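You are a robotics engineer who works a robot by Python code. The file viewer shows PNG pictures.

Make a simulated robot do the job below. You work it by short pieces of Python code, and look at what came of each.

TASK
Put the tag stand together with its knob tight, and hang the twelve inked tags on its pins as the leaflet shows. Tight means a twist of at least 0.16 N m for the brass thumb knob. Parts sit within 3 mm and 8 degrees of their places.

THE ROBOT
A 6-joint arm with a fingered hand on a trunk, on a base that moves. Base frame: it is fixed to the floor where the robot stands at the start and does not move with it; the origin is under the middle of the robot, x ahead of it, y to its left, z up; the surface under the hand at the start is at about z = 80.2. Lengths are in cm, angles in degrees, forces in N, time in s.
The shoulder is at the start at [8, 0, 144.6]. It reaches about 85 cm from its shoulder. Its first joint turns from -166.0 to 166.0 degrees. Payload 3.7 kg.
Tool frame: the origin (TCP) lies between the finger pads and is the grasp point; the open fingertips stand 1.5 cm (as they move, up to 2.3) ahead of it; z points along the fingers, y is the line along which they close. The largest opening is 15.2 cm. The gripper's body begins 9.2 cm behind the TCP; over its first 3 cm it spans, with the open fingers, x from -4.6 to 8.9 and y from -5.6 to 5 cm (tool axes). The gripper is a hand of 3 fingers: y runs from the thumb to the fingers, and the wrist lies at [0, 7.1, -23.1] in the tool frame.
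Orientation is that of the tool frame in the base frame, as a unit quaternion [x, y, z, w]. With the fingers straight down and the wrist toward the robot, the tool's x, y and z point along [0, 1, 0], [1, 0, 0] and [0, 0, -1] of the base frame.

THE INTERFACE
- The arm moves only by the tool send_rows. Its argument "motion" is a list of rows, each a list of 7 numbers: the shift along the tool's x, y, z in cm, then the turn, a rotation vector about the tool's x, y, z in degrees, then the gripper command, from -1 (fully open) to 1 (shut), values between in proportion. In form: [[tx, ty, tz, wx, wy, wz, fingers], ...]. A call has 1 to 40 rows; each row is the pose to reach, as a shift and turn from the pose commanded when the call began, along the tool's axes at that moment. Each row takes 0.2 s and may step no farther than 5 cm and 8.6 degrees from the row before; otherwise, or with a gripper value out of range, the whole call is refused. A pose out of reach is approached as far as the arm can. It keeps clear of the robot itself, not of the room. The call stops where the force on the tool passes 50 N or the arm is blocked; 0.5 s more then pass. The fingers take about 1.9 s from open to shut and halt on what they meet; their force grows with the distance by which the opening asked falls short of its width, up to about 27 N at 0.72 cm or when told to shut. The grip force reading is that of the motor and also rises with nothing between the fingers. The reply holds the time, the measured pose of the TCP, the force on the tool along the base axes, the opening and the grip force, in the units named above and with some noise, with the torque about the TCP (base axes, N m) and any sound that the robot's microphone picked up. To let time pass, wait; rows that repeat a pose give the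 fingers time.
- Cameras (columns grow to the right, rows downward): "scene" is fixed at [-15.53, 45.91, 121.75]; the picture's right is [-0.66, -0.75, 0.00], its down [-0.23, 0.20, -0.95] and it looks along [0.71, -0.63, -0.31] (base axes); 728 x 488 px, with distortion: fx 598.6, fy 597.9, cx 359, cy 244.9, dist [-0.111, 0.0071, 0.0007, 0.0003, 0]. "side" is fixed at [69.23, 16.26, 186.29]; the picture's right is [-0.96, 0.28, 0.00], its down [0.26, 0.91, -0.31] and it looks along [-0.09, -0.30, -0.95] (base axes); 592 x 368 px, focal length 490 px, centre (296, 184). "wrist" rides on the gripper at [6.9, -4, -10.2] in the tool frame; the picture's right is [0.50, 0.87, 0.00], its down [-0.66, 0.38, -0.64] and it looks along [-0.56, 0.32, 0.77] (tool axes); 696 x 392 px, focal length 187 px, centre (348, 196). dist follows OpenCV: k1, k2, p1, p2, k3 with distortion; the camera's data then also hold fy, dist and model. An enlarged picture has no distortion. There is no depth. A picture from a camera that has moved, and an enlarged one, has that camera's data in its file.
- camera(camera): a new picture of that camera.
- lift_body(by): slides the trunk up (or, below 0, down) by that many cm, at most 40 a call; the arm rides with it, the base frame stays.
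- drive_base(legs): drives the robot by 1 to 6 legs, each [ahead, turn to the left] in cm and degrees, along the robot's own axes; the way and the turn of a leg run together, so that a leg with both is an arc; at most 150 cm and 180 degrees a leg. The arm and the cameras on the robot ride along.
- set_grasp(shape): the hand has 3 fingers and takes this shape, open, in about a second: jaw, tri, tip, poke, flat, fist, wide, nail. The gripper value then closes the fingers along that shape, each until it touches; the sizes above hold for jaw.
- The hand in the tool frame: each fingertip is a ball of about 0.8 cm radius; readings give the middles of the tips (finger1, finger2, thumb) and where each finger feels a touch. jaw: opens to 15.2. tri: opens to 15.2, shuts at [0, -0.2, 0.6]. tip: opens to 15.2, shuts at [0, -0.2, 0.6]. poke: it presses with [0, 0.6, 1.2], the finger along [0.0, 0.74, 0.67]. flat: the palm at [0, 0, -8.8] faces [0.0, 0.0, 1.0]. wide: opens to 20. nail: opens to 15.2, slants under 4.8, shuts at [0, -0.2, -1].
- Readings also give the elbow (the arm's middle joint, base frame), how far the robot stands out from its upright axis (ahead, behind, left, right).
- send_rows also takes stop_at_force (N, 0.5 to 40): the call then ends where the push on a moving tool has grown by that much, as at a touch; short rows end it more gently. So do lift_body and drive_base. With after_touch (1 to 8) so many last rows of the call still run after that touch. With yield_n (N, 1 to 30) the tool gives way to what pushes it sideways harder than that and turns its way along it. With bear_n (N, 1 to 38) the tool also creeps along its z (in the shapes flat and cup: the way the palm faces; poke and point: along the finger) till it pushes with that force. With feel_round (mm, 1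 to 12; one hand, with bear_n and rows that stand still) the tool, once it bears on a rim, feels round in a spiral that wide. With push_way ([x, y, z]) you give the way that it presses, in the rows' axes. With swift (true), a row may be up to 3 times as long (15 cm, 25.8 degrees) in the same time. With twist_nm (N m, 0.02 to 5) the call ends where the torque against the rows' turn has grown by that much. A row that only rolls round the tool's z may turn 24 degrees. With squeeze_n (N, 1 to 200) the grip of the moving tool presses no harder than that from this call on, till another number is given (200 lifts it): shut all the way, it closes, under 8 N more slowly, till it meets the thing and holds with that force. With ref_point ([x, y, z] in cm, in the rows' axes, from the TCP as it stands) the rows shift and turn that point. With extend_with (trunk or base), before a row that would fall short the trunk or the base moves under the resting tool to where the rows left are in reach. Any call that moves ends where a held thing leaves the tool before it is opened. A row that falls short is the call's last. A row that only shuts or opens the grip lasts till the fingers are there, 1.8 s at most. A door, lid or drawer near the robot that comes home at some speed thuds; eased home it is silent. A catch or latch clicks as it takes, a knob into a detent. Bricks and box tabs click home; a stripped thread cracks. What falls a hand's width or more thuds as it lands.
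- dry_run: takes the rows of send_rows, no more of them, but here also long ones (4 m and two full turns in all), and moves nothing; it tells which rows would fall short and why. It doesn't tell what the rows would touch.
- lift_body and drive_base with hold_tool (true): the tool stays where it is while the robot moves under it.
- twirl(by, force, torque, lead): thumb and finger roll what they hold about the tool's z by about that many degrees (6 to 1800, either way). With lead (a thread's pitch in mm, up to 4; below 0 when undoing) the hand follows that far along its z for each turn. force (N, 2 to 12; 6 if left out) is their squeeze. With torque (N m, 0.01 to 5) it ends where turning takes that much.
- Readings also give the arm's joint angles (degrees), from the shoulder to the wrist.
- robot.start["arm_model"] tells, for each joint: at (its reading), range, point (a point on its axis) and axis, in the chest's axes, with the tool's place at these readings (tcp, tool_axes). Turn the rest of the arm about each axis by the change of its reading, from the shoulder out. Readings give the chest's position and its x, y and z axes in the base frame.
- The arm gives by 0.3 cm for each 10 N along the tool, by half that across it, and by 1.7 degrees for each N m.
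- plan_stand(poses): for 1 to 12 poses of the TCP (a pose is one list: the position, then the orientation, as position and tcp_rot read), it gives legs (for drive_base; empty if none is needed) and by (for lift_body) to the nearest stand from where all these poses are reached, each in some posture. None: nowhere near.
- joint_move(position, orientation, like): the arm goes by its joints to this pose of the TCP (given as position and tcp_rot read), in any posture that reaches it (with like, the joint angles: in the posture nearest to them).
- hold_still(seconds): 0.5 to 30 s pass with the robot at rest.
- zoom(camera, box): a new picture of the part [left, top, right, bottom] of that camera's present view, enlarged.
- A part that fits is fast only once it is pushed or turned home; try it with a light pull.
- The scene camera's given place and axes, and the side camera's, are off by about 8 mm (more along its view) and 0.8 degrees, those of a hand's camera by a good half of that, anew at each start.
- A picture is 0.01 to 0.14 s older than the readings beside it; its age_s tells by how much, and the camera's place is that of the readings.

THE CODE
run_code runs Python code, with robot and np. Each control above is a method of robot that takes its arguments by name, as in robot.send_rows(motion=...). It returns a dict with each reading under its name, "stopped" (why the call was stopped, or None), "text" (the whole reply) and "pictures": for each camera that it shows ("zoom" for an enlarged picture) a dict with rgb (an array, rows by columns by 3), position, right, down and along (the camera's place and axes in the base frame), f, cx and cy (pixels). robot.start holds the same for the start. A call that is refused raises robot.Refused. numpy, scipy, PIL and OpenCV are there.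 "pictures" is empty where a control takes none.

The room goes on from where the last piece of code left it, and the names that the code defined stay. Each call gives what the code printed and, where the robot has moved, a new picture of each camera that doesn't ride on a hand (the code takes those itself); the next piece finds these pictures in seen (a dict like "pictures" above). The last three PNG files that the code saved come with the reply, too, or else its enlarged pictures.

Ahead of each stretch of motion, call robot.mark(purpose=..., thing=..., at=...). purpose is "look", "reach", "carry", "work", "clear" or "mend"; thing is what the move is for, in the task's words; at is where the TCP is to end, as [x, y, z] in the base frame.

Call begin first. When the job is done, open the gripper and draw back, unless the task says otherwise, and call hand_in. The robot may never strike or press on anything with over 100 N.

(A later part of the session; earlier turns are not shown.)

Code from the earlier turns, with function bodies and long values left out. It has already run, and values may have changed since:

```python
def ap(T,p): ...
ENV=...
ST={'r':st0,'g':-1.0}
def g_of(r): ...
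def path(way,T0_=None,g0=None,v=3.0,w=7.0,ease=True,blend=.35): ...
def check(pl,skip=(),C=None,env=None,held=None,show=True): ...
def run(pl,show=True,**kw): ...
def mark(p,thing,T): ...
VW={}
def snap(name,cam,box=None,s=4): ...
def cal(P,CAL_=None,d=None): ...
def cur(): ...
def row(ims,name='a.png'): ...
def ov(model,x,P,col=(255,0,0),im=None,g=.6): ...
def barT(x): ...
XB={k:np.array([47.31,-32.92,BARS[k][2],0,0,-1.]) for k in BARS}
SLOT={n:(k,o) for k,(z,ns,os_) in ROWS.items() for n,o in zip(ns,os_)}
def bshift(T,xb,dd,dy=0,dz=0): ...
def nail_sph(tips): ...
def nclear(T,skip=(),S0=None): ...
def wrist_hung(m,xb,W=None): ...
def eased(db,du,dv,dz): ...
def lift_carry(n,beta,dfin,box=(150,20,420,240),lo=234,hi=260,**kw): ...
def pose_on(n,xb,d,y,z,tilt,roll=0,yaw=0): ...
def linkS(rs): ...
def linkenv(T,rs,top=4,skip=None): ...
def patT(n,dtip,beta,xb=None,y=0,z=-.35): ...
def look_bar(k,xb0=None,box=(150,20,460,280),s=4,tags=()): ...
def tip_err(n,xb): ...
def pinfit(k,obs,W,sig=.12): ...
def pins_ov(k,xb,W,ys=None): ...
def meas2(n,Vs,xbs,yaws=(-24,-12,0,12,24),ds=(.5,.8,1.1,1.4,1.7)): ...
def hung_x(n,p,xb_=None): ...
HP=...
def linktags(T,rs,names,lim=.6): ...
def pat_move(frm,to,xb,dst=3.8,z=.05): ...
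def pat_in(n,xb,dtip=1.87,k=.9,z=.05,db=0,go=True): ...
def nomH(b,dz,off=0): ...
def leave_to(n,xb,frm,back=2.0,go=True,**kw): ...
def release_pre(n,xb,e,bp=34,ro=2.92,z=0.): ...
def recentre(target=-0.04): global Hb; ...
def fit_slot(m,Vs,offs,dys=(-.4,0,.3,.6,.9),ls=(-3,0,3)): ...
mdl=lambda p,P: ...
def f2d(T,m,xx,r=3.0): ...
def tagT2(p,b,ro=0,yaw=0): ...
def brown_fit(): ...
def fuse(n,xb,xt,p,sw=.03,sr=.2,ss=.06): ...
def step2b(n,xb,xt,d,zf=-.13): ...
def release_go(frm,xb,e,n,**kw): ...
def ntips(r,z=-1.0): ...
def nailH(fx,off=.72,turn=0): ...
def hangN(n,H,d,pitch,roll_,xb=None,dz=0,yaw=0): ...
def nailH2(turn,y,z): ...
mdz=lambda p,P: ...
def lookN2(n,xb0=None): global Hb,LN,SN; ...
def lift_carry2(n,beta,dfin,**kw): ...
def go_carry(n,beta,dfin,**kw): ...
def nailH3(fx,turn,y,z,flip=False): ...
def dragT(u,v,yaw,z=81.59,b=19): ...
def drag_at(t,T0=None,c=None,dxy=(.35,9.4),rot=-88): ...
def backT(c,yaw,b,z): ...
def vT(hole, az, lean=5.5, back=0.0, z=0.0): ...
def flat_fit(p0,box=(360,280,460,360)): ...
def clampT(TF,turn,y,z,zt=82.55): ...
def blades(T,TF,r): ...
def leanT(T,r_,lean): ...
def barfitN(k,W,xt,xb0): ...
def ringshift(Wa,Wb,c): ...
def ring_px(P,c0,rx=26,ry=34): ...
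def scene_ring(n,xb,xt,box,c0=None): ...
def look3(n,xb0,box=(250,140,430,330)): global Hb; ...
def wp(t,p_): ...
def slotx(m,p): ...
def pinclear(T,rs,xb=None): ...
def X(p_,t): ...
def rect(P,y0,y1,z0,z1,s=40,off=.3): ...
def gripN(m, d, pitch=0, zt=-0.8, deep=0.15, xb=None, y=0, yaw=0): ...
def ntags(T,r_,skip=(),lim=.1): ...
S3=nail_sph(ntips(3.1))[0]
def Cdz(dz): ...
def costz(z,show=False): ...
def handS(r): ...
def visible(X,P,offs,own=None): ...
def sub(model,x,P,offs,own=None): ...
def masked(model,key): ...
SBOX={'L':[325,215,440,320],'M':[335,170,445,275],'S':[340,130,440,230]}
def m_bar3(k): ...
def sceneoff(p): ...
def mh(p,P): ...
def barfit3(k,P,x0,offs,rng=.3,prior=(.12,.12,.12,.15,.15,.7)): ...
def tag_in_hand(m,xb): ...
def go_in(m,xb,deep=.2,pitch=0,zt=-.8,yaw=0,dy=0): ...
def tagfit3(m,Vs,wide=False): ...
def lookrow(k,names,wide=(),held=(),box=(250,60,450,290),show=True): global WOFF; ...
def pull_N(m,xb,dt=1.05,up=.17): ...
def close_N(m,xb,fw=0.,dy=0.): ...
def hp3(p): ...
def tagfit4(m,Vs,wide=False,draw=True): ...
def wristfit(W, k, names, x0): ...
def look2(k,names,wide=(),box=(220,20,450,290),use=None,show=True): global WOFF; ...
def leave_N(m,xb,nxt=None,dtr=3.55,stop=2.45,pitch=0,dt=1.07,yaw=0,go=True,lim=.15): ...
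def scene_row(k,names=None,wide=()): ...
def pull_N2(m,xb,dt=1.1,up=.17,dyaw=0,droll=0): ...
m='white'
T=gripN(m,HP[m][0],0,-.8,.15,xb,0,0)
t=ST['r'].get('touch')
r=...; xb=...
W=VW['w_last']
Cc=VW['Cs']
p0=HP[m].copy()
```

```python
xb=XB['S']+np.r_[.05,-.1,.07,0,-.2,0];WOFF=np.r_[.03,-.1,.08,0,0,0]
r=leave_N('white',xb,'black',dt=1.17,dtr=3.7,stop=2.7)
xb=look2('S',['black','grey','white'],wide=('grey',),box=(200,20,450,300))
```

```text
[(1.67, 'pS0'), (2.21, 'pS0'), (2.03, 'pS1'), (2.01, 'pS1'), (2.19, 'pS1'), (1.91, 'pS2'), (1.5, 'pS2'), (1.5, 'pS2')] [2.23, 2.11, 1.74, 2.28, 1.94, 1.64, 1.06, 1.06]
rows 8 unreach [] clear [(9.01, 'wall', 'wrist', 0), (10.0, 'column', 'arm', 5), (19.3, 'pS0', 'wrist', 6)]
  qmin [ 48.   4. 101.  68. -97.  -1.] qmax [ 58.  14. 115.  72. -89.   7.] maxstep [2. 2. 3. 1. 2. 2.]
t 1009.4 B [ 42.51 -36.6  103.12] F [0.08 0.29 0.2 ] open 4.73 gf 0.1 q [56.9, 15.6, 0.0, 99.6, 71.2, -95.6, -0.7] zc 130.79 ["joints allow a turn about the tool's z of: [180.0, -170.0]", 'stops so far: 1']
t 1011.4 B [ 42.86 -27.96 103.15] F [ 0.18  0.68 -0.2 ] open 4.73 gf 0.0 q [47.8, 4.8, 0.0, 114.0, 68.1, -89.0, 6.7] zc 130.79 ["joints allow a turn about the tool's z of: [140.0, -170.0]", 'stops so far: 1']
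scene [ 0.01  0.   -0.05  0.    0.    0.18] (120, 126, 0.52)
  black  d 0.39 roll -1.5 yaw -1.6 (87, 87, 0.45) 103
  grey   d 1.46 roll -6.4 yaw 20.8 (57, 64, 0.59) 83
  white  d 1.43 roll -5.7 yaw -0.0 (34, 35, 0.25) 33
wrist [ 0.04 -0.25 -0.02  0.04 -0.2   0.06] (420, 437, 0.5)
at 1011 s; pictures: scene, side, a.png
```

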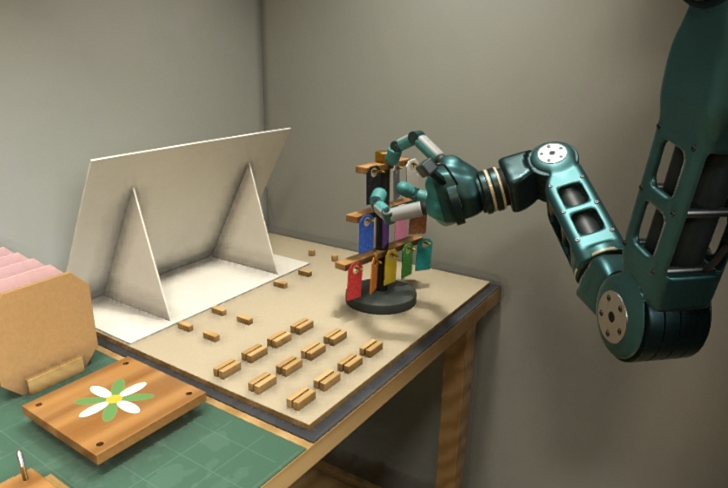

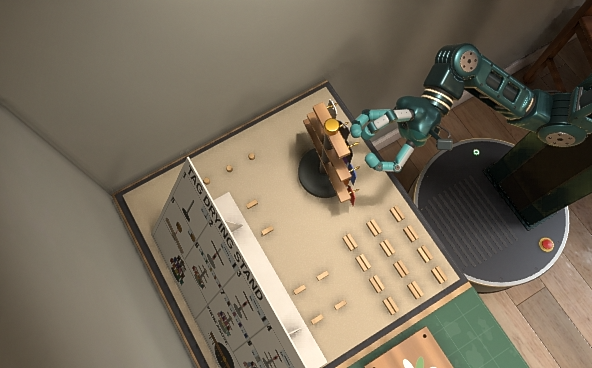

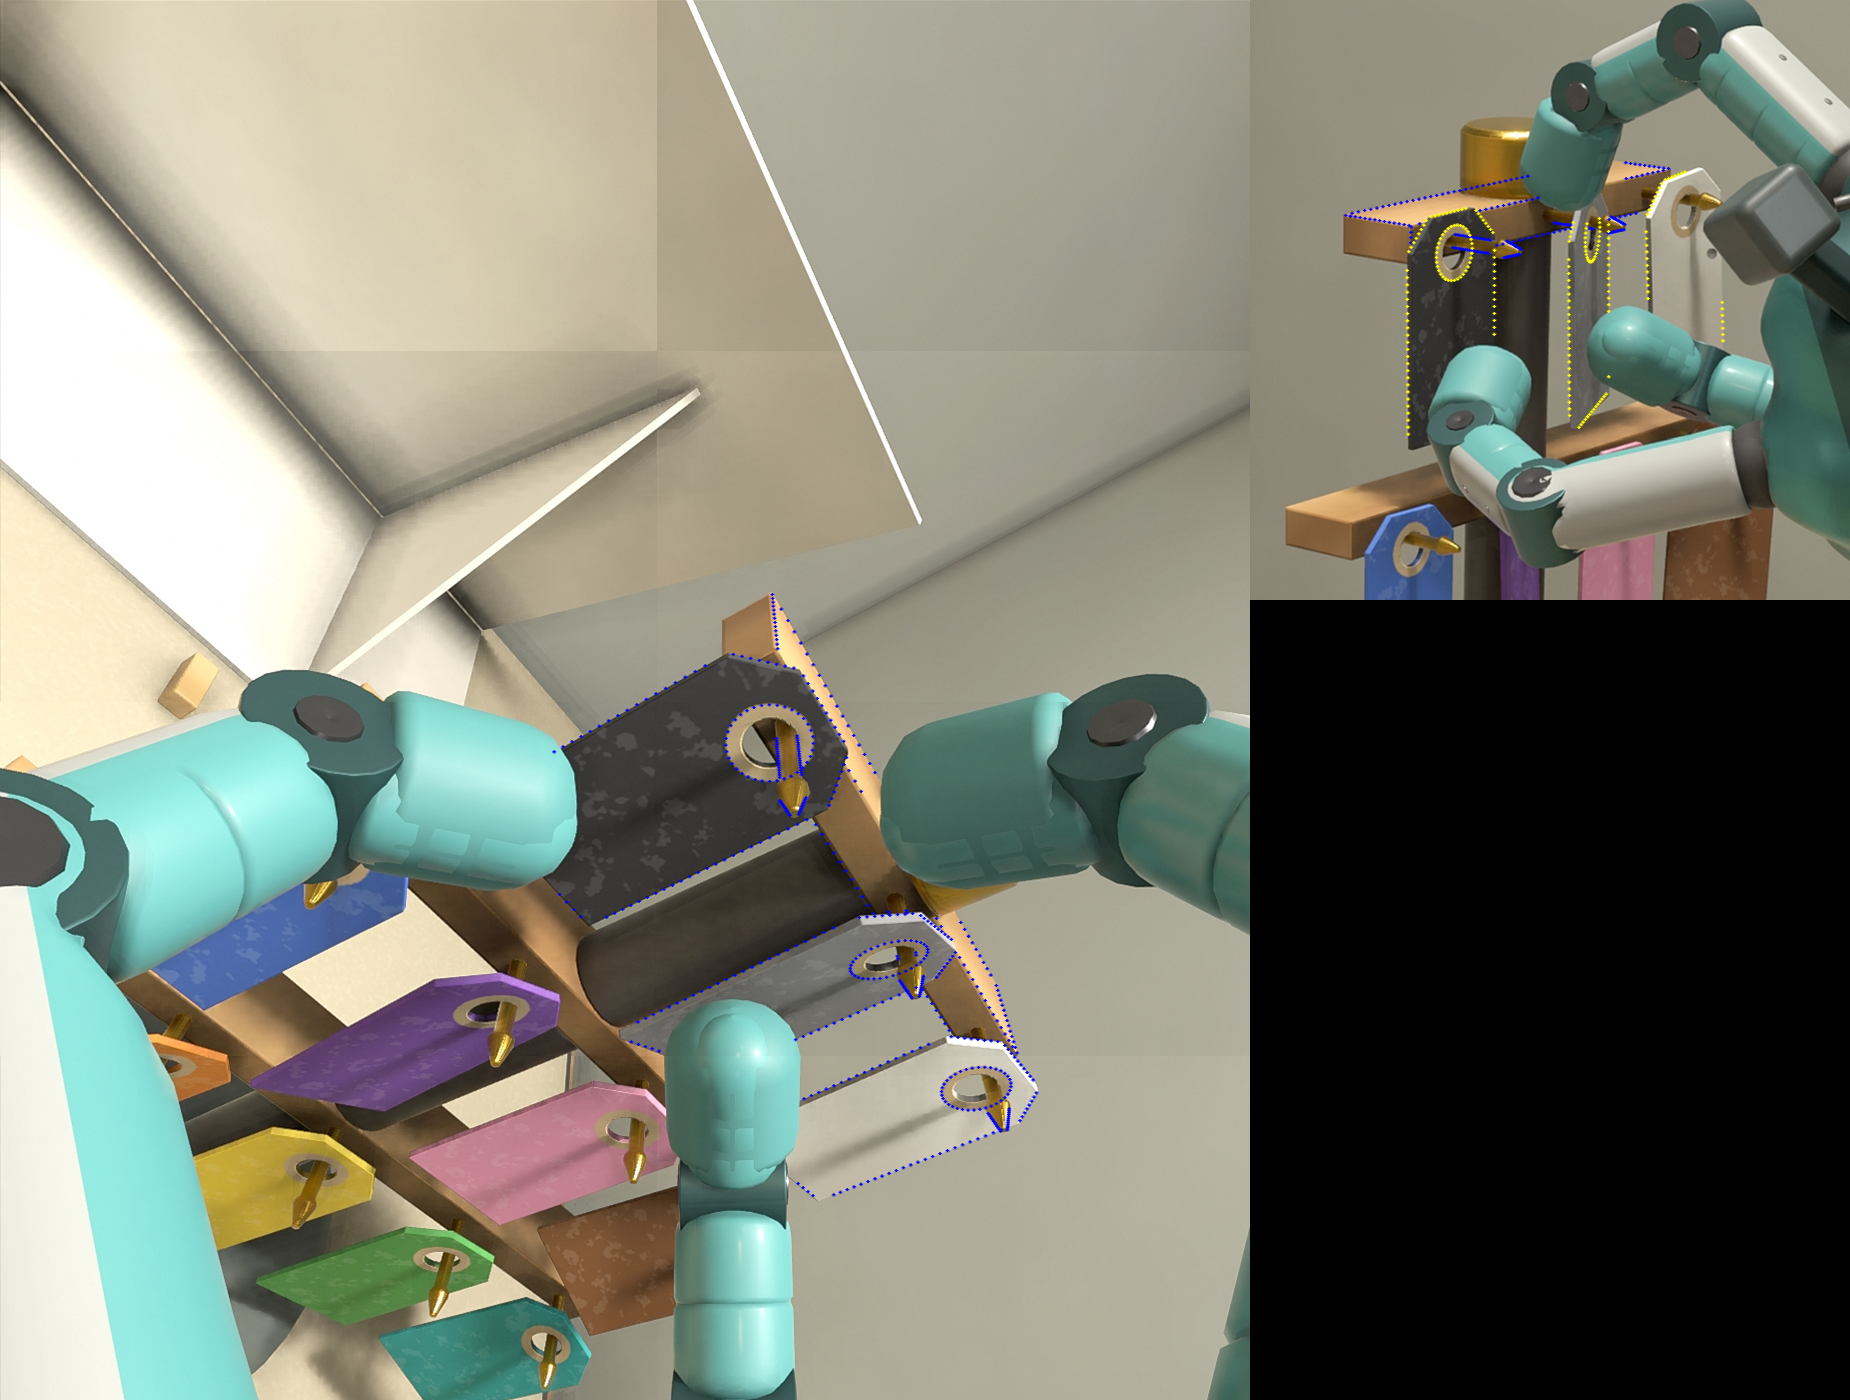

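```python
m='black';T=gripN(m,HP[m][0],0,-.8,.15,xb,0,0);print(ntags(T,3.1,lim=.3),nclear(T,tuple(SLOT),S3)[:2])
r=go_in(m,xb,deep=.18,dy=.03);print(r.get('stopped'),r.get('touch'),r['fingertips'])
HP['grey']=hp3([1.3,0,-28])
xb=lookrow('S',[m],box=(220,20,450,290));H=tag_in_hand(m,xb)
```

```text
{'black': ('th9', 0.15), 'grey': ('f27', -0.78)} [(0.58, 'spP', 'f28'), (0.82, 'pS2', 'f19')]
t 1014.2 B [ 45.75 -28.12 103.02] F [ 0.4  -0.83  0.4 ] open 4.73 gf 0.1 q [44.2, 8.1, 0.0, 109.6, 66.5, -85.8, 7.5] zc 130.79 ["joints allow a turn about the tool's z of: [130.0, -170.0]", 'stops so far: 1']
None None [[2.68, 1.49, -0.96], [-2.63, 1.6, -1.06], [0.01, -3.23, -0.98]]
wrist bar [-0.03  0.03  0.08  0.05 -0.34  0.53] (179, 185, 0.54)
scene bar [ 0.16  0.1  -0.05  0.    0.    2.34] (84, 86, 0.63)
  black  d 0.42 y 0.08 z -0.26 roll -2.6 tilt -0.6 yaw -3.7 (144, 155, 0.51) 216
hole in hand [ 0.74  0.48 -0.34] tips in tag [array([-0.59, -0.04,  2.2 ]), array([-0.61, -2.57, -2.47]), array([-0.84,  2.92, -2.34])]
at 1014 s; pictures: scene, side, a.png
```

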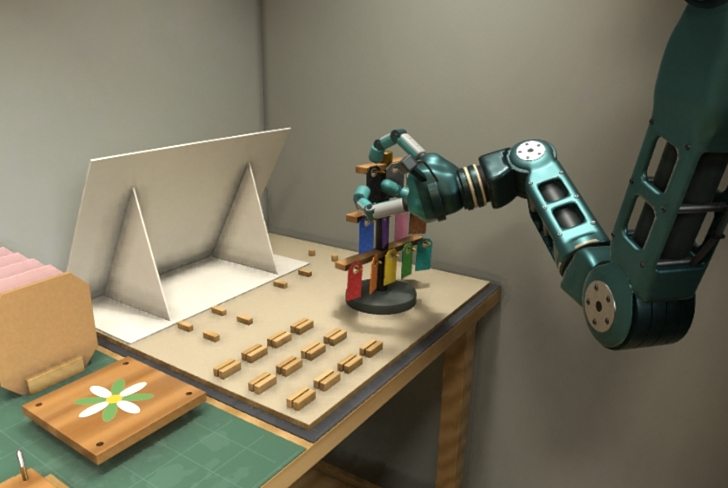

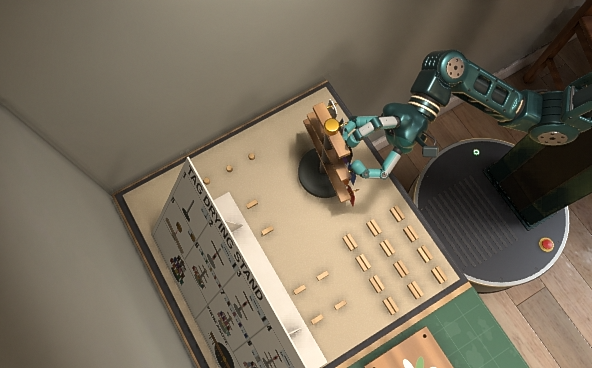

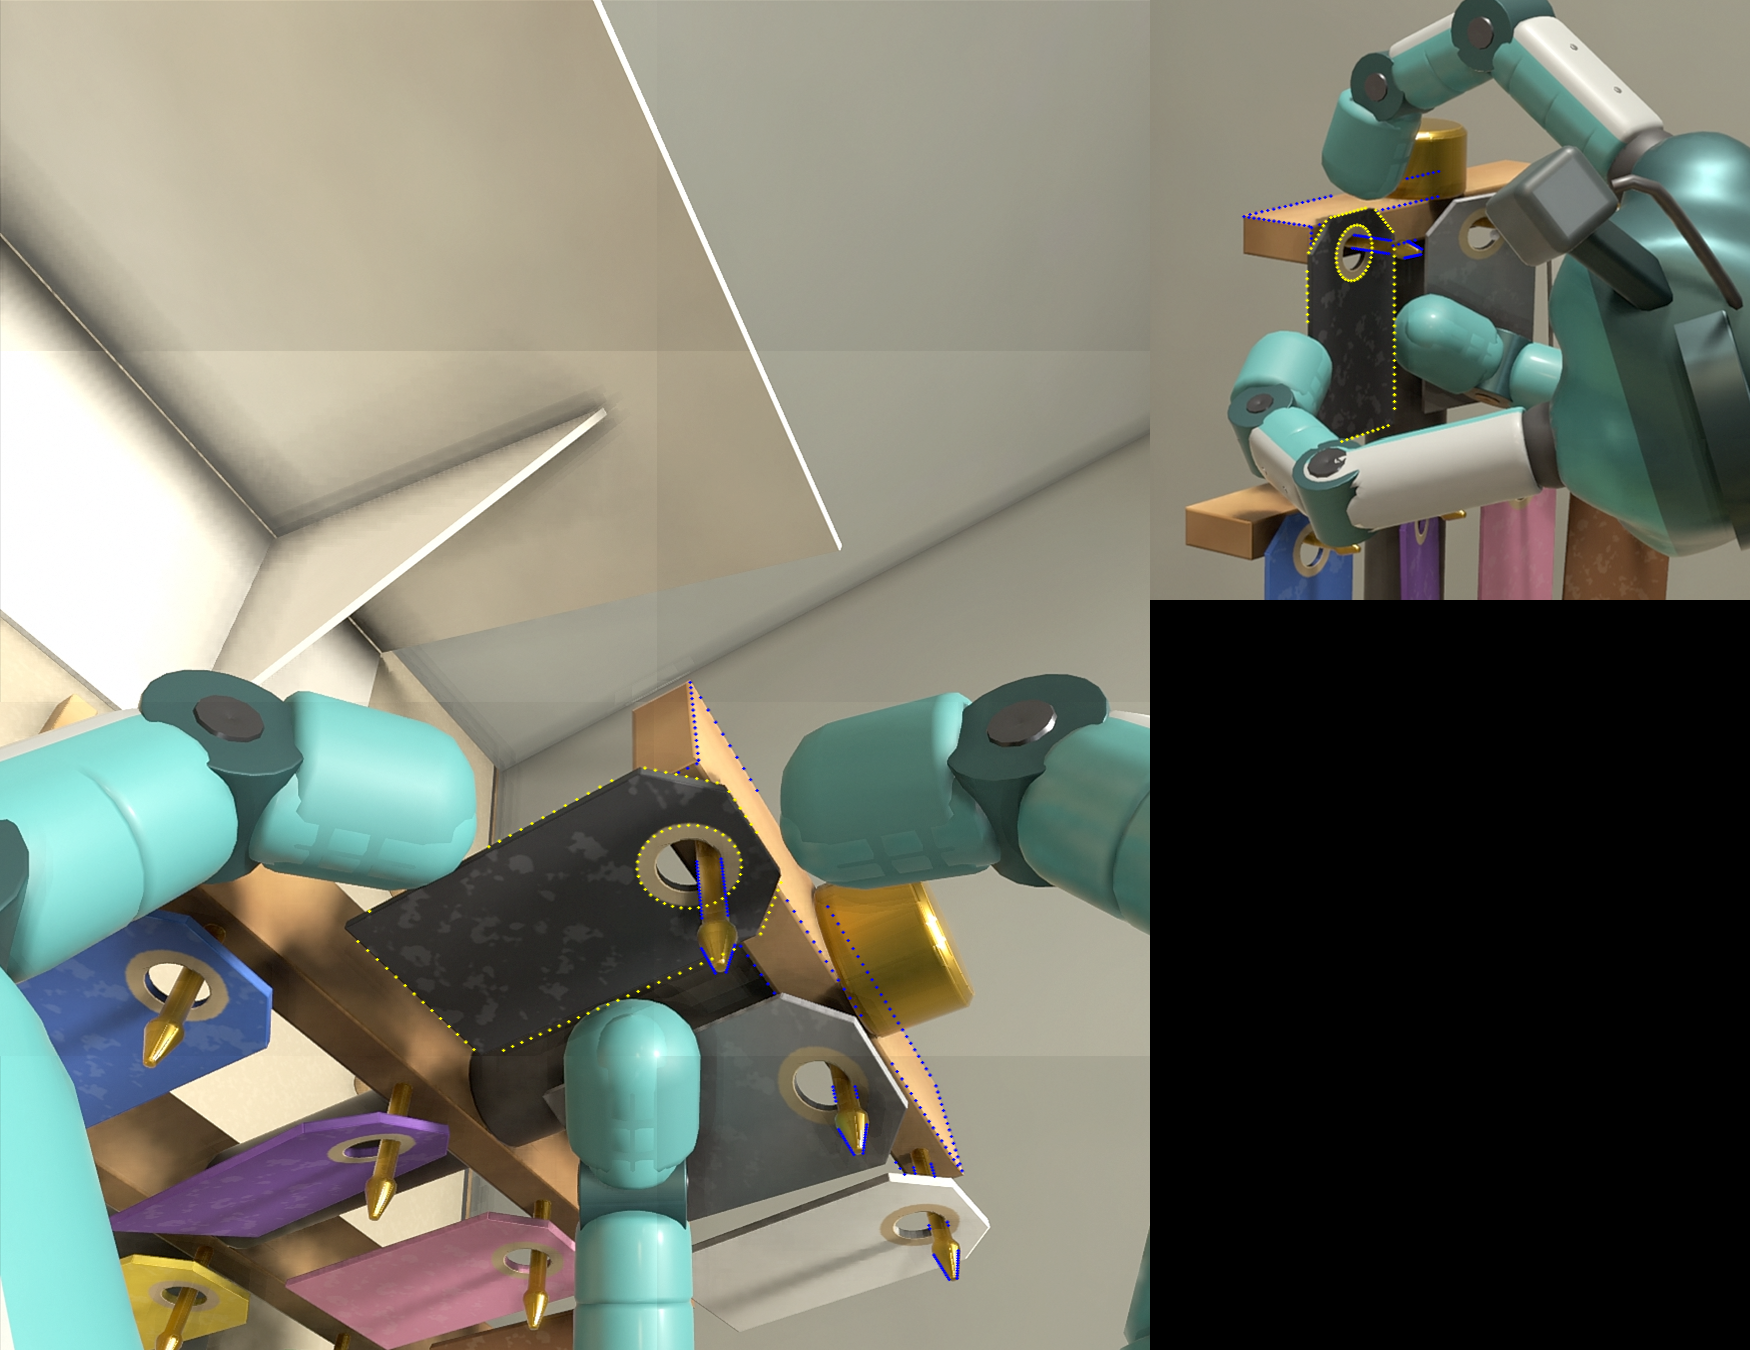

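```python
HP[m]=hp3([.4,-1.8,-2])
ok=close_N(m,xb,0,-.12);HP[m]=HP[m]*[1,.7,1,.6,0,.8]-[.17,0,0,0,0,0]
def lookheld(k,m,xs=None):
    # scene bar pose is known, only the wrist view is refitted
    global WOFF
    W=snap('w_last','wrist',[220,20,450,290],5);Cc=snap('Cs','scene',SBOX[k],6);W['hs']=Cc['hs']=handS(ST['r'])
    Cc['offs']={kk:XB[kk]+np.r_[0.005,0,-.05,0,0,.12*(kk=='S')] for kk in XB};Cc['bc']=ap(np.linalg.inv(barT(XB[k])),cal(Cc)['position']);Cc['bok']=None;Cc['im']=ov(m_bar3(k),Cc['offs'][k],Cc,g=.8,col=(0,0,255))
    W['offs']={kk:XB[kk]+WOFF for kk in XB};x,info,mm=barfit3(k,W,W['offs'][k],W['offs'],prior=(.12,.12,.12,.15,.15,.3));print('wrist',x-XB[k],info);W['offs'][k]=x;W['im']=ov(mm,x,W,g=.8,col=(0,0,255))
    WOFF=(x-XB[k])*[1,1,1,0,0,0];tagfit3(m,[W,Cc],'held');row([W['im'],Cc['im']]);return x
xb=lookheld('S',m);H=tag_in_hand(m,xb)
t=ST['r'].get('touch')
if t and t[1] is not None and t[2] is not None:
    pl,pn=pull_N2(m,xb,1.12,droll=-HP[m][3]*.6,dyaw=float(np.clip(-HP[m][5],-6,6))*.8);r=run(pl,stop_at_force=3);print(r.get('touch'));HP[m]=pn
    xb=lookheld('S',m);H=tag_in_hand(m,xb)
```

```text
t 1015.8 B [ 45.8  -28.29 103.05] F [ 0.25 -0.59  1.9 ] open 3.21 gf 3.3 q [44.4, 8.4, 0.0, 109.3, 66.6, -85.9, 7.3] zc 130.79 ['mean force: [0.29, -0.15, 1.12]', 'touch: [[1.38, 1.28, -0.18], [-1.91, 0.67, -0.53], [-0.27, -2.07, -0.23]]', "joints allow a turn about the tool's z of: [140.0, -170.0]", 'stops so far: 1']
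[[1.38, 1.28, -0.18], [-1.91, 0.67, -0.53], [-0.27, -2.07, -0.23]] [[2.06, 1.24, -1.03], [-2.16, 1.14, -0.99], [0.0, -2.53, -0.98]]
wrist [ 0.01 -0.05 -0.02  0.01 -0.39  0.53] (155, 162, 0.57)
  black  d 0.26 y 0.05 z -0.27 roll -1.6 tilt 1.2 yaw -1.0 (113, 117, 0.64) 143
hole in hand [ 0.76  0.33 -0.18] tips in tag [array([-0.88, -0.19,  1.56]), array([-0.75, -2.1 , -2.21]), array([-0.79,  2.15, -2.04])]
t 1017.5 B [ 45.02 -28.22 103.22] F [ 0.35 -0.61  0.1 ] open 3.14 gf 3.4 q [45.6, 7.7, 0.0, 110.6, 67.8, -87.5, 7.8] zc 130.79 ['touch: [[1.43, 1.17, -0.17], [-1.9, 0.77, -0.29], [-0.32, -2.13, -0.31]]', "joints allow a turn about the tool's z of: [140.0, -170.0]", 'stops so far: 1']
[[1.43, 1.17, -0.17], [-1.9, 0.77, -0.29], [-0.32, -2.13, -0.31]]
wrist [ 0.08 -0.16 -0.02  0.07 -0.23 -0.15] (137, 145, 0.55)
  black  d 1.10 y 0.01 z -0.13 roll 0.2 tilt 1.6 yaw 0.8 (120, 121, 0.56) 144
hole in hand [ 0.66  0.35 -0.08] tips in tag [array([-0.98, -0.13,  1.51]), array([-0.87, -2.06, -2.09]), array([-0.85,  2.2 , -2.  ])]
at 1017 s; pictures: scene, side, a.png
```

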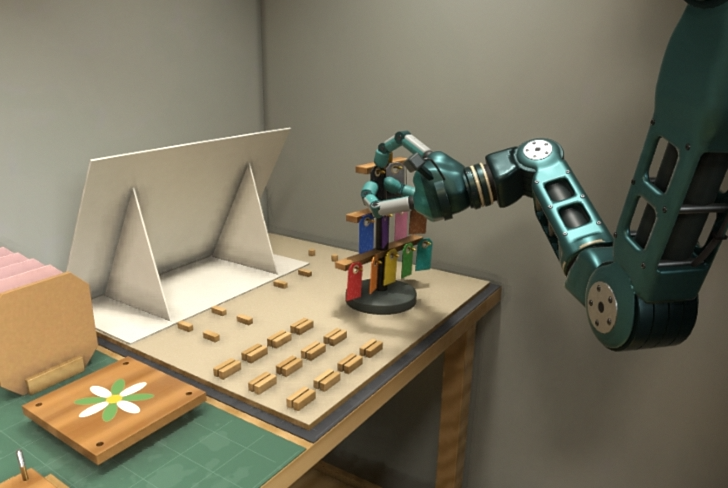

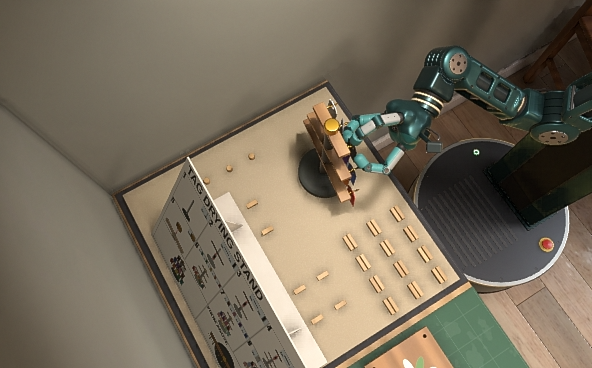

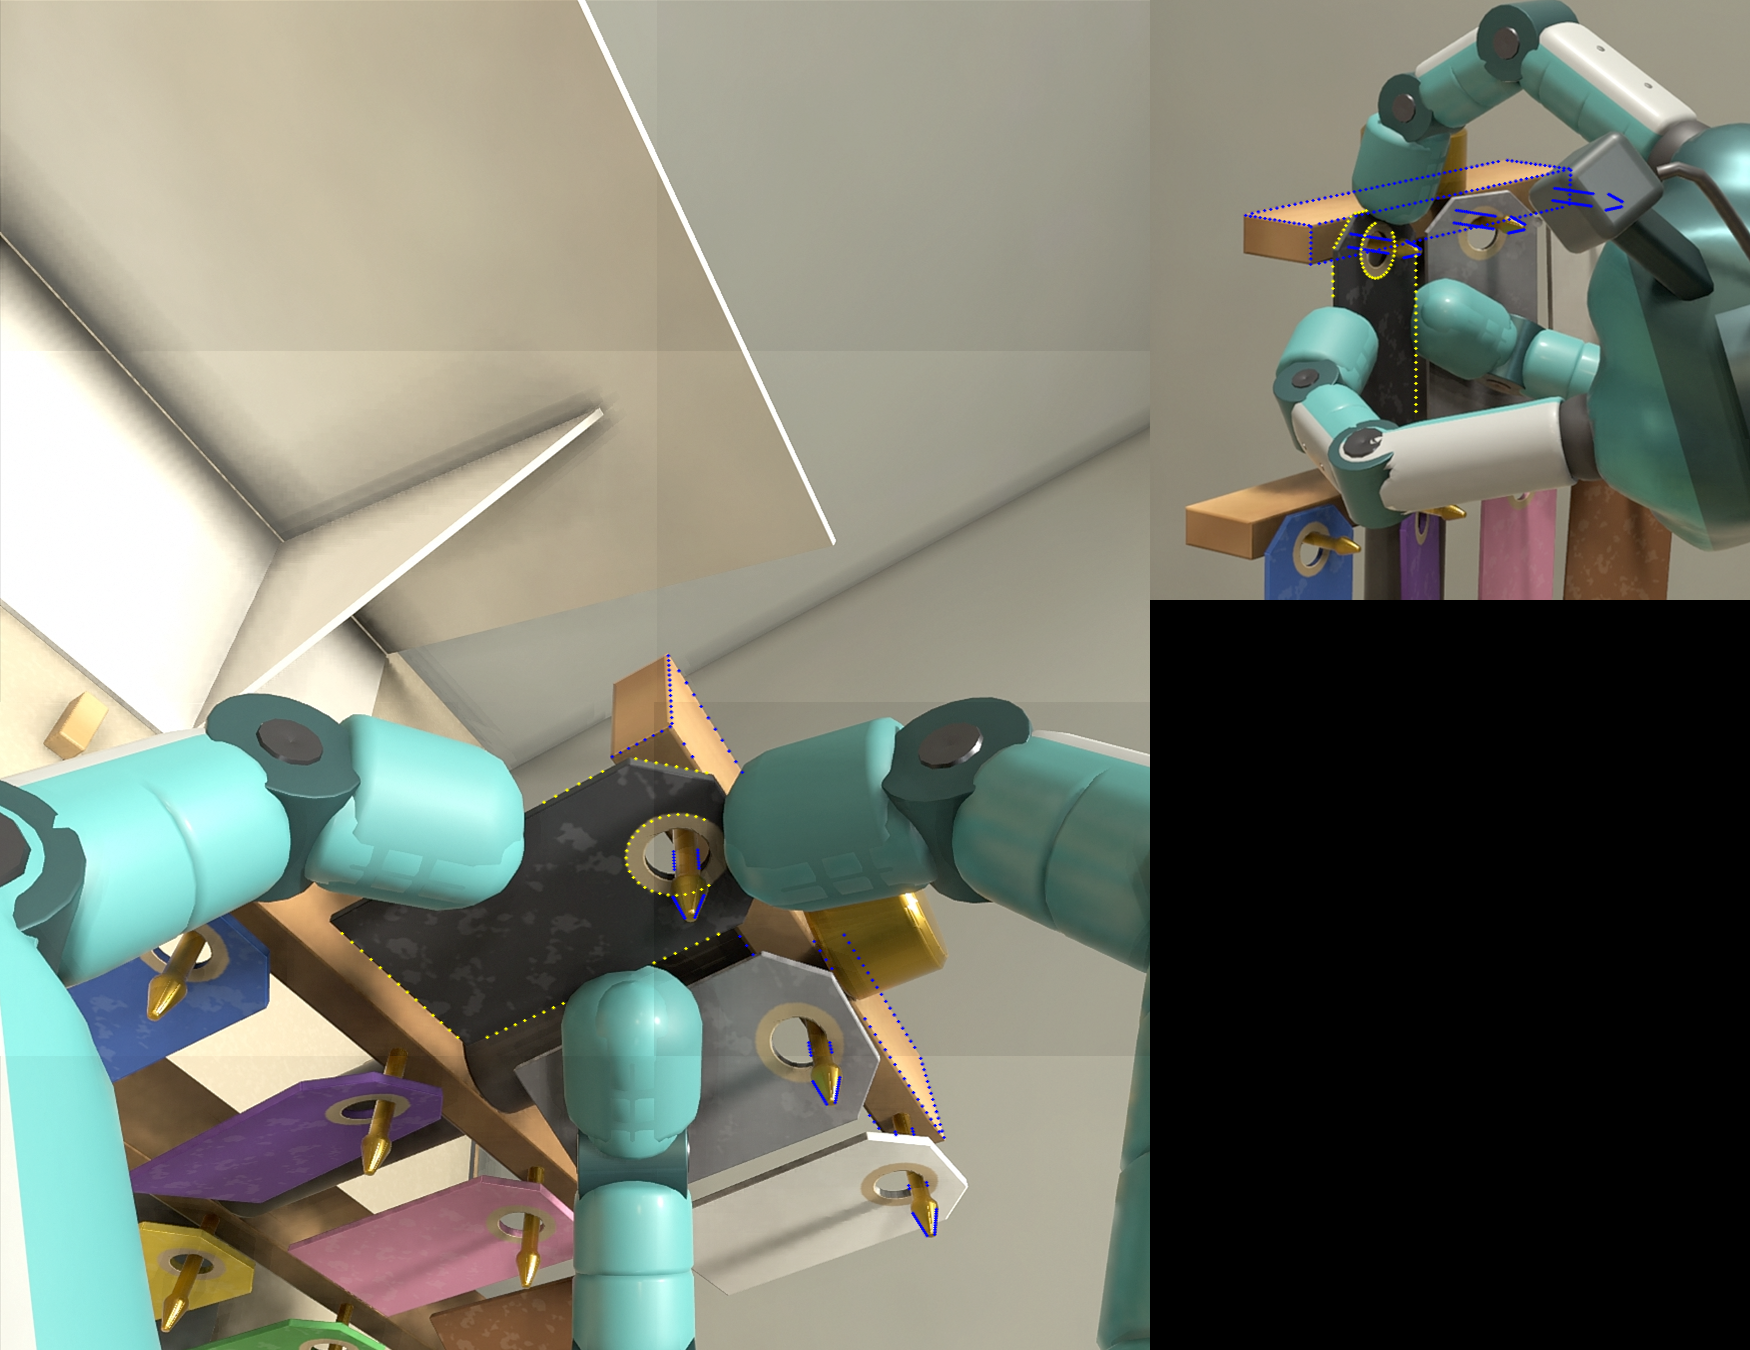

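```python
print(ntips(1.6),ntips(3.1),g_of(1.6))
S,lab=nail_sph(ntips(1.6));print([(l,s.round(2)) for l,s in zip(lab,S) if l.startswith('th')])
```

```text
[[ 1.39  0.8  -1.  ]
 [-1.39  0.8  -1.  ]
 [ 0.   -1.6  -1.  ]] [[ 2.68  1.55 -1.  ]
 [-2.68  1.55 -1.  ]
 [ 0.   -3.1  -1.  ]] 0.7894736842105263
[('th0', array([ 0.  , -3.82, -8.58,  1.05])), ('th1', array([ 0.  , -4.34, -7.66,  1.05])), ('th2', array([ 0.  , -4.86, -6.74,  1.05])), ('th3', array([ 0.  , -5.38, -5.82,  1.05])), ('th4', array([ 0.  , -5.9 , -4.9 ,  1.05])), ('th5', array([ 0.  , -5.17, -3.78,  1.05])), ('th6', array([ 0.  , -4.45, -2.66,  1.05])), ('th7', array([ 0.  , -3.7 , -1.5 ,  1.05])), ('th8', array([ 0.  , -2.65, -1.25,  1.05])), ('th9', array([ 0.  , -1.6 , -1.  ,  1.05]))]
at 1017 s; pictures: none, as the robot has not moved
```

```python
RN=1.6;PN=ntips(RN)[1:].mean(0)
def patN(n,dtip,pitch=-6,xb=None,y=0,z=-.25,yaw=0):
    k,o=SLOT[n];xb=XB[k] if xb is None else xb;T=gripN(n,1.,pitch,-.8,0,xb,0,yaw)
    T[:3,3]+=ap(barT(xb),np.array([-1.095-dtip,o+y,-.5+z]))-ap(T,PN);return T
def tip_errN(n,xb):
    k,o=SLOT[n];h=ap(np.linalg.inv(barT(xb)),ap(cur(),PN));return np.array([-1.095-h[0],h[1]-o,h[2]+.5])
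S16,_=nail_sph(ntips(RN));S16[:30,3]=.9
HP0={k:v.copy() for k,v in HP.items()}
for k_ in HP:HP[k_]=hp3([1.,0,0])
for n in('grey','white','brown','purple','orange','green','teal'):
    for pt in(0,-5,-10):
        T=patN(n,2.0,pt);o,bad=check([(T,g_of(RN))],skip=tuple(ENV),) if False else (None,None)
        print(n,pt,ntags(T,RN,lim=.7),nclear(T,tuple(SLOT),S16)[:2])
HP.update(HP0)
```

```text
grey 0 {'black': ('th8', 0.31), 'grey': ('f29', -0.05), 'white': ('f28', 0.31)} [(0.2, 'pS1', 'th9'), (0.52, 'pS0', 'f27')]
grey -5 {'black': ('th8', 0.27), 'grey': ('th9', -0.05), 'white': ('f28', 0.27)} [(0.2, 'pS1', 'th9'), (0.55, 'pS0', 'f27')]
grey -10 {'black': ('th8', 0.23), 'grey': ('th9', -0.05), 'white': ('f28', 0.23)} [(0.2, 'pS1', 'th9'), (0.58, 'pS0', 'f27')]
white 0 {'grey': ('th8', 0.31), 'white': ('f29', -0.05)} [(0.21, 'pS0', 'th9'), (0.62, 'pS1', 'th7')]
white -5 {'grey': ('th8', 0.27), 'white': ('th9', -0.05)} [(0.21, 'pS0', 'th9'), (0.65, 'pS1', 'th7')]
white -10 {'grey': ('th8', 0.23), 'white': ('th9', -0.05)} [(0.21, 'pS0', 'th9'), (0.67, 'pS1', 'th7')]
brown 0 {'pink': ('th8', 0.31), 'brown': ('th9', -0.05), 'white': ('f19', 0.06)} [(0.27, 'pM0', 'f29'), (0.57, 'pM1', 'th7')]
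brown -5 {'pink': ('th8', 0.27), 'brown': ('th9', -0.05), 'white': ('f19', 0.24)} [(0.27, 'pM0', 'f29'), (0.6, 'pM1', 'th7')]
brown -10 {'pink': ('th8', 0.23), 'brown': ('th9', -0.05), 'white': ('f19', 0.42)} [(0.27, 'pM0', 'f29'), (0.62, 'pM1', 'th7')]
purple 0 {'blue': ('th8', 0.31), 'purple': ('th9', -0.05), 'pink': ('f28', 0.31), 'black': ('f19', 0.09), 'grey': ('f19', 0.08)} [(0.27, 'pM2', 'f29'), (0.57, 'pM1', 'f27')]
purple -5 {'blue': ('th8', 0.27), 'purple': ('th9', -0.05), 'pink': ('f28', 0.27), 'black': ('f19', 0.27), 'grey': ('f19', 0.26)} [(0.27, 'pM2', 'f29'), (0.6, 'pM1', 'f27')]
purple -10 {'blue': ('th8', 0.23), 'purple': ('th9', -0.05), 'pink': ('f28', 0.23), 'black': ('f19', 0.45), 'grey': ('f19', 0.44)} [(0.27, 'pM2', 'f29'), (0.62, 'pM1', 'f27')]
orange 0 {'red': ('th8', 0.31), 'orange': ('f29', -0.05), 'yellow': ('f28', 0.31), 'blue': ('f19', -0.03), 'purple': ('f19', 0.04)} [(0.27, 'pL3', 'f29'), (0.57, 'pL2', 'f27')]
orange -5 {'red': ('th8', 0.27), 'orange': ('th9', -0.05), 'yellow': ('f28', 0.27), 'blue': ('f19', 0.14), 'purple': ('f19', 0.21)} [(0.27, 'pL3', 'f29'), (0.6, 'pL2', 'f27')]
orange -10 {'red': ('th8', 0.23), 'orange': ('th9', -0.05), 'yellow': ('f28', 0.23), 'blue': ('f19', 0.32), 'purple': ('f19', 0.39)} [(0.27, 'pL3', 'f29'), (0.62, 'pL2', 'f27')]
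green 0 {'yellow': ('th8', 0.31), 'green': ('f29', -0.05), 'teal': ('f28', 0.31), 'pink': ('f19', 0.23), 'brown': ('f19', 0.3)} [(0.27, 'pL1', 'f29'), (0.57, 'pL0', 'f27')]
green -5 {'yellow': ('th8', 0.27), 'green': ('th9', -0.05), 'teal': ('f28', 0.27), 'pink': ('f19', 0.42), 'brown': ('f19', 0.48)} [(0.27, 'pL1', 'f29'), (0.6, 'pL0', 'f27')]
green -10 {'yellow': ('th8', 0.23), 'green': ('th9', -0.05), 'teal': ('f28', 0.23), 'pink': ('f19', 0.61), 'brown': ('f19', 0.67)} [(0.27, 'pL1', 'f29'), (0.62, 'pL0', 'f27')]
teal 0 {'green': ('th8', 0.31), 'teal': ('f29', -0.05), 'brown': ('f19', 0.37)} [(0.27, 'pL0', 'f29'), (0.57, 'pL1', 'th7')]
teal -5 {'green': ('th8', 0.27), 'teal': ('th9', -0.05), 'brown': ('f19', 0.56)} [(0.27, 'pL0', 'f29'), (0.6, 'pL1', 'th7')]
teal -10 {'green': ('th8', 0.23), 'teal': ('th9', -0.05)} [(0.27, 'pL0', 'f29'), (0.62, 'pL1', 'th7')]
at 1017 s; pictures: none, as the robot has not moved
```

```python
RN=1.65;PN=ntips(RN)[1:].mean(0);S16,_=nail_sph(ntips(RN));S16[:30,3]=.9;PIT=-6
HP['grey']=hp3([1.2,0,-28])
pl=leave_N('black',xb,None,dt=1.14,dtr=3.3)[:-2];A=pl[-1][0];g3=g_of(3.1);gp=g_of(RN)
x2=XB['S']+np.r_[.03,-.08,.05,0,0,0]
Tb=bshift(A,xb,.9);T1=patN('grey',4.3,PIT,x2);T2=patN('grey',3.8,PIT,x2)
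p2=path([(Tb,g3),(T1,gp),(T2,gp)],T0_=A,g0=g3,v=1.5,w=3,blend=.25);p2+=[p2[-1]]
w=[nclear(T,tuple(SLOT),nail_sph(ntips(.8+3.8*(1-g)))[0])[0][:2] for T,g in p2];wt=[min([v[1] for v in ntags(T,.8+3.8*(1-g),lim=3).values()] or [3]) for T,g in p2];print(w,wt)
o,bad=check(p2,skip=tuple(ENV));assert not bad and min(a[0] for a in w)>.15
r=run(pl);mark('reach','grey tag',patN('grey',2.,PIT,x2));r=run(p2);print(r['fingertips'])
xb=look2('S',['black','grey','white'],wide=('grey',),box=(200,0,450,280));print(tip_errN('grey',xb))
```

```text
[(1.29, 'pS2'), (1.38, 'pS1'), (0.9, 'pS1'), (0.83, 'pS1'), (0.94, 'pS1'), (0.58, 'pS1'), (0.58, 'pS1')] [1.58, 1.58, 1.41, 1.27, 1.22, 0.78, 0.78]
rows 7 unreach [] clear [(10.1, 'column', 'arm', 0), (13.26, 'wall', 'wrist', 5), (19.0, 'pS0', 'wrist', 0)]
  qmin [ 48.   5. 107.  69. -90.  -1.] qmax [ 54.   9. 113.  75. -89.   7.] maxstep [2. 1. 2. 2. 1. 2.]
t 1019.9 B [ 43.59 -27.96 103.16] F [-0.34 -0.11 -0.1 ] open 4.74 gf 0.1 q [47.0, 6.0, 0.0, 112.5, 68.5, -88.8, 7.6] zc 130.79 ["joints allow a turn about the tool's z of: [140.0, -170.0]", 'stops so far: 1']
t 1021.8 B [ 42.77 -32.51 104.83] F [-0.19  0.05  0.2 ] open 2.13 gf 3.5 q [53.2, 10.0, 0.0, 106.0, 74.6, -89.9, -0.4] zc 130.79 ["joints allow a turn about the tool's z of: [140.0, -160.0]", 'stops so far: 1']
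[[1.45, 0.79, -1.09], [-1.48, 0.9, -1.1], [0.04, -1.85, -1.06]]
scene [ 0.   -0.   -0.04  0.    0.    0.16] (101, 105, 0.51)
  black  d 1.06 roll 0.1 yaw 0.0 (99, 103, 0.46) 124
  grey   d 1.24 roll -2.4 yaw -26.3 (70, 70, 0.4) 74
  white  d 1.41 roll -4.9 yaw -0.3 (26, 26, 0.37) 28
wrist [ 0.07 -0.09  0.03  0.04 -0.12  0.06] (299, 311, 0.56)
[ 3.58 -0.12 -0.19]
at 1022 s; pictures: scene, side, a.png
```

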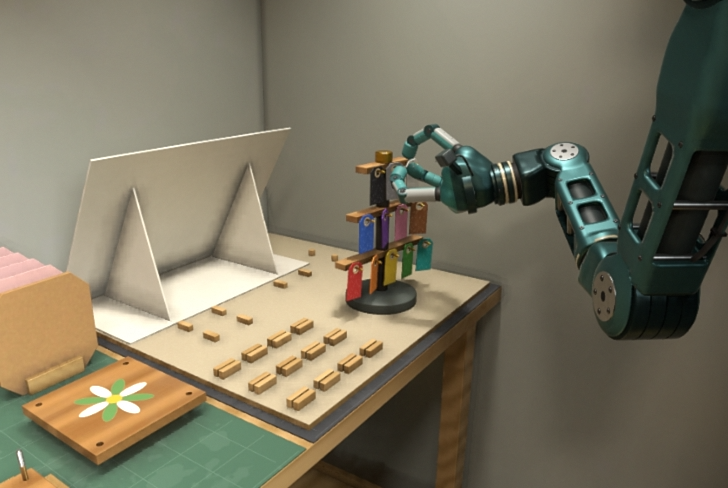

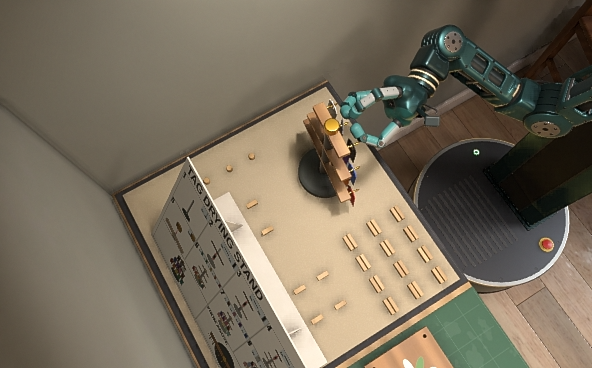

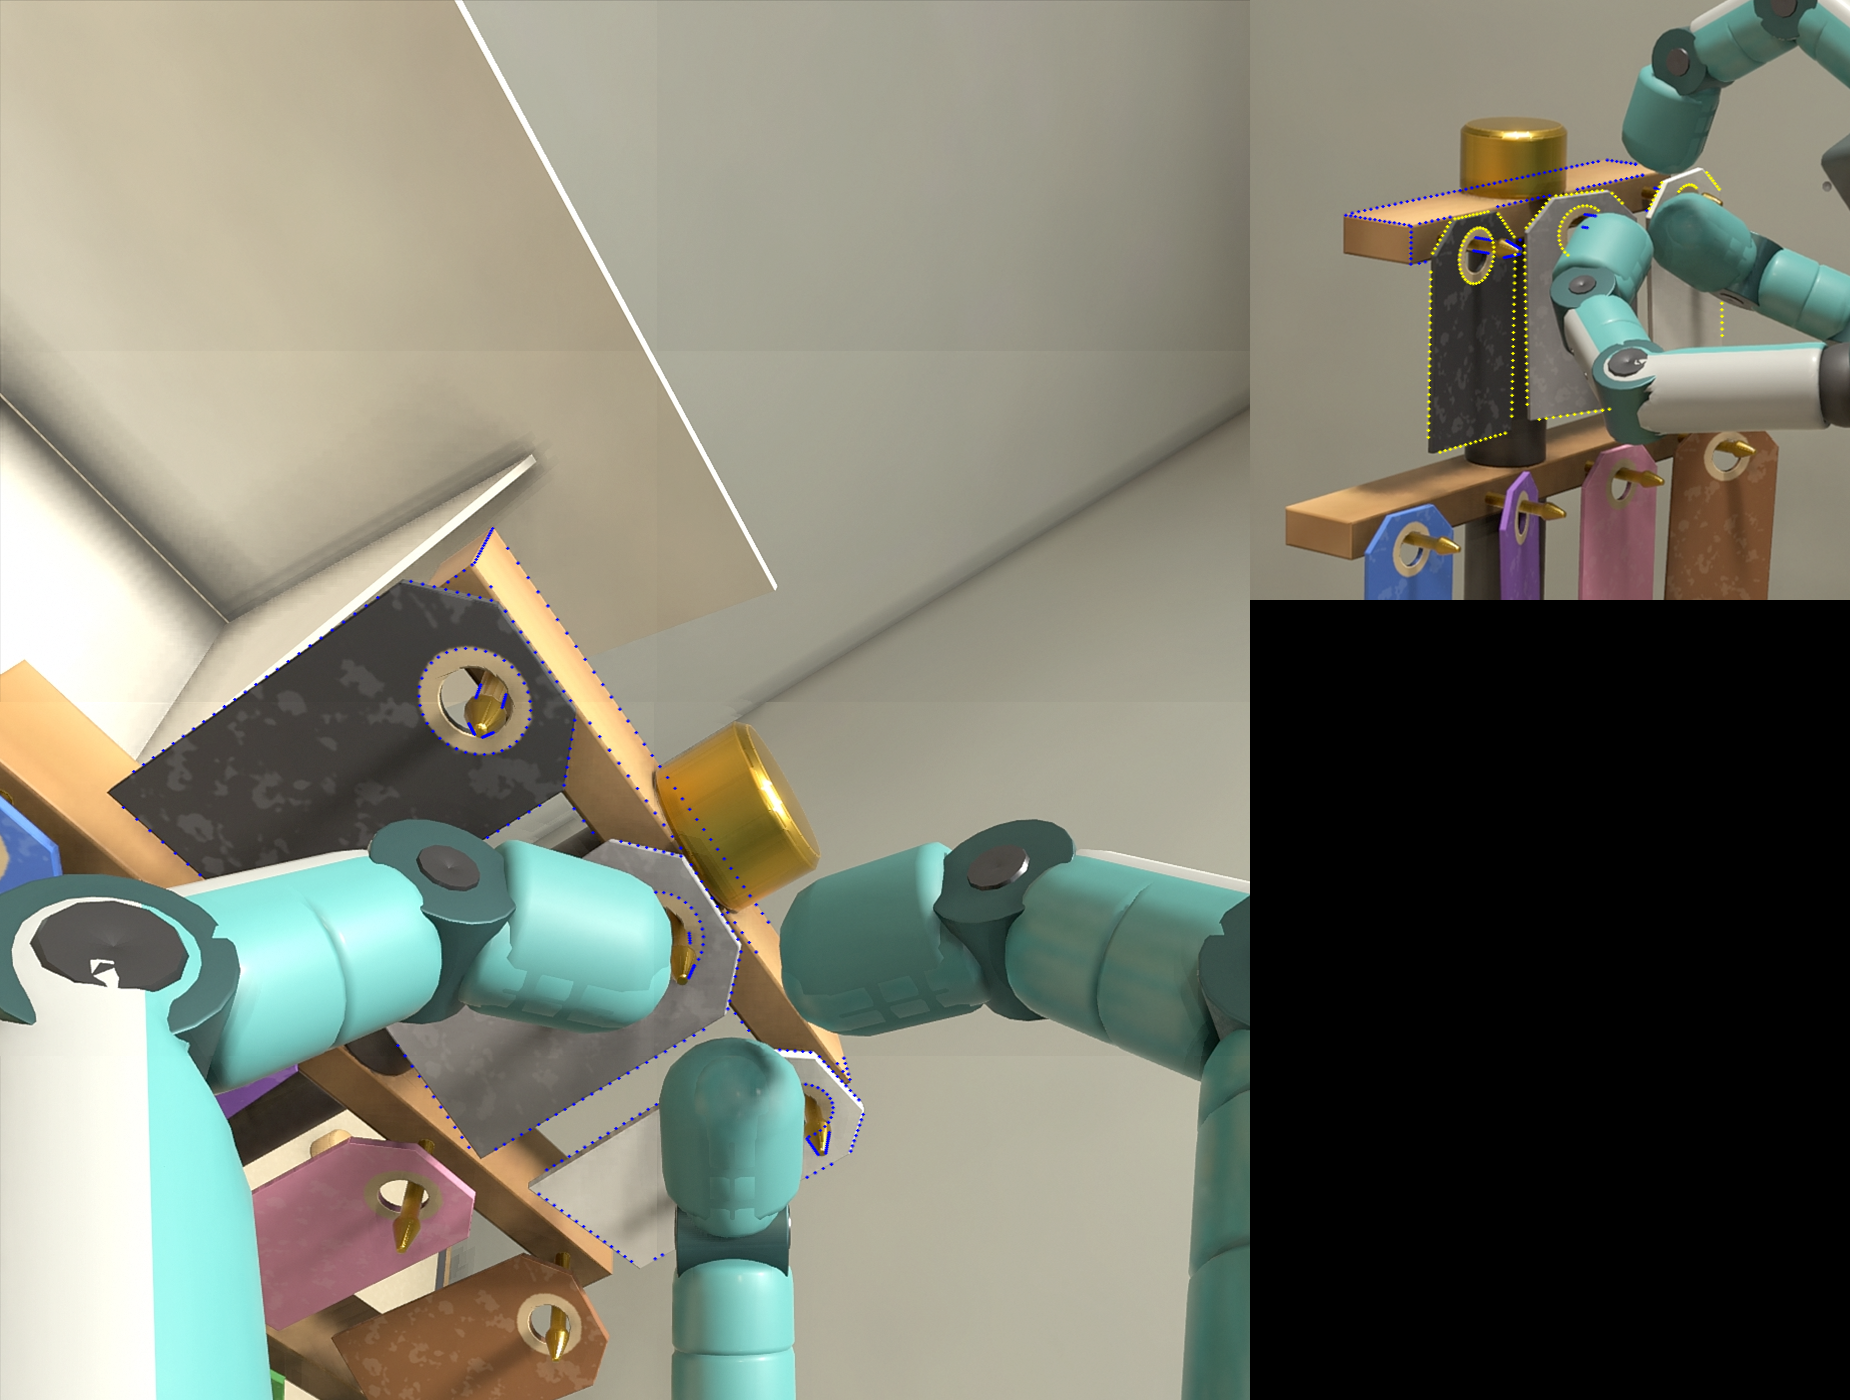

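```python
print(cur()[:3,3],p2[-1][0][:3,3],ST['r']['position'])
```

```text
[ 49.77 -20.12 104.75] [ 49.49 -20.02 104.73] [49.8, -20.14, 104.83]
at 1022 s; pictures: none, as the robot has not moved
```

```python
def pushN(n,xb,dtip,z=-.22,y=0,k=.9):
    e=tip_errN(n,xb);Tc_=cur();rest=e[0]-dtip
    if rest>.9:ds=[e[0]-.12]+list(np.arange(e[0]-.4,dtip+.62,-.3))+[dtip+d for d in(.42,.22,.08,0,0)]
    else:ds=[e[0]-rest*a for a in(.3,.7,1,1)]
    pl=[(bshift(Tc_,xb,d-e[0],(y-e[1])*min(1,(i+1)/2)*k,(z-e[2])*min(1,(i+1)/2)*k),ST['g']) for i,d in enumerate(ds)]
    mark('work',n+' tag',pl[-1][0]);r=run(pl,stop_at_force=2.8);print(r.get('stopped'),r.get('touch'),r['fingertips']);return r
def lookpat(k,m,others=(),box=(200,0,450,280)):
    global WOFF
    W=snap('w_last','wrist',list(box),5);Cc=snap('Cs','scene',SBOX[k],6);W['hs']=Cc['hs']=handS(ST['r'])
    Cc['offs']={kk:XB[kk]+SOFF[kk] for kk in XB};Cc['bc']=ap(np.linalg.inv(barT(XB[k])),cal(Cc)['position']);Cc['bok']=None;Cc['im']=ov(m_bar3(k),Cc['offs'][k],Cc,g=.8,col=(0,0,255))
    x=wristfit(W,k,list(others),XB[k]+WOFF+SOFF[k]*[0,0,0,0,0,1]);WOFF=(x-XB[k])*[1,1,1,0,0,0];tagfit3(m,[W,Cc],'held');row([W['im'],Cc['im']]);print('tips',tip_errN(m,x));return x
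SOFF={'L':np.r_[0,.01,-.07,0,0,-.12],'M':np.r_[0,0,-.04,0,0,.07],'S':np.r_[.005,0,-.05,0,0,.15]}
m='grey';r=pushN(m,xb,2.2);HP[m]=hp3([1.2,-1.5,-3])
xb=lookpat('S',m,['black'])
```

```text
t 1023.5 B [ 44.07 -32.62 104.93] F [ 0.41 -0.01 -0.5 ] open 1.66 gf 0.1 q [51.5, 11.3, 0.0, 104.0, 73.8, -88.2, -0.6] zc 130.79 ["joints allow a turn about the tool's z of: [140.0, -160.0]", 'stops so far: 1']
None None [[1.4, 0.84, -1.08], [-1.53, 0.79, -1.08], [0.05, -1.71, -0.95]]
wrist [ 0.05 -0.05  0.06  0.06 -0.37  0.21] (183, 197, 0.56)
  grey   d 0.93 y 0.10 z -0.35 roll -5.0 tilt 1.2 yaw -1.1 (77, 84, 0.6) 111
tips [ 2.23 -0.03 -0.26]
at 1024 s; pictures: scene, side, a.png
```

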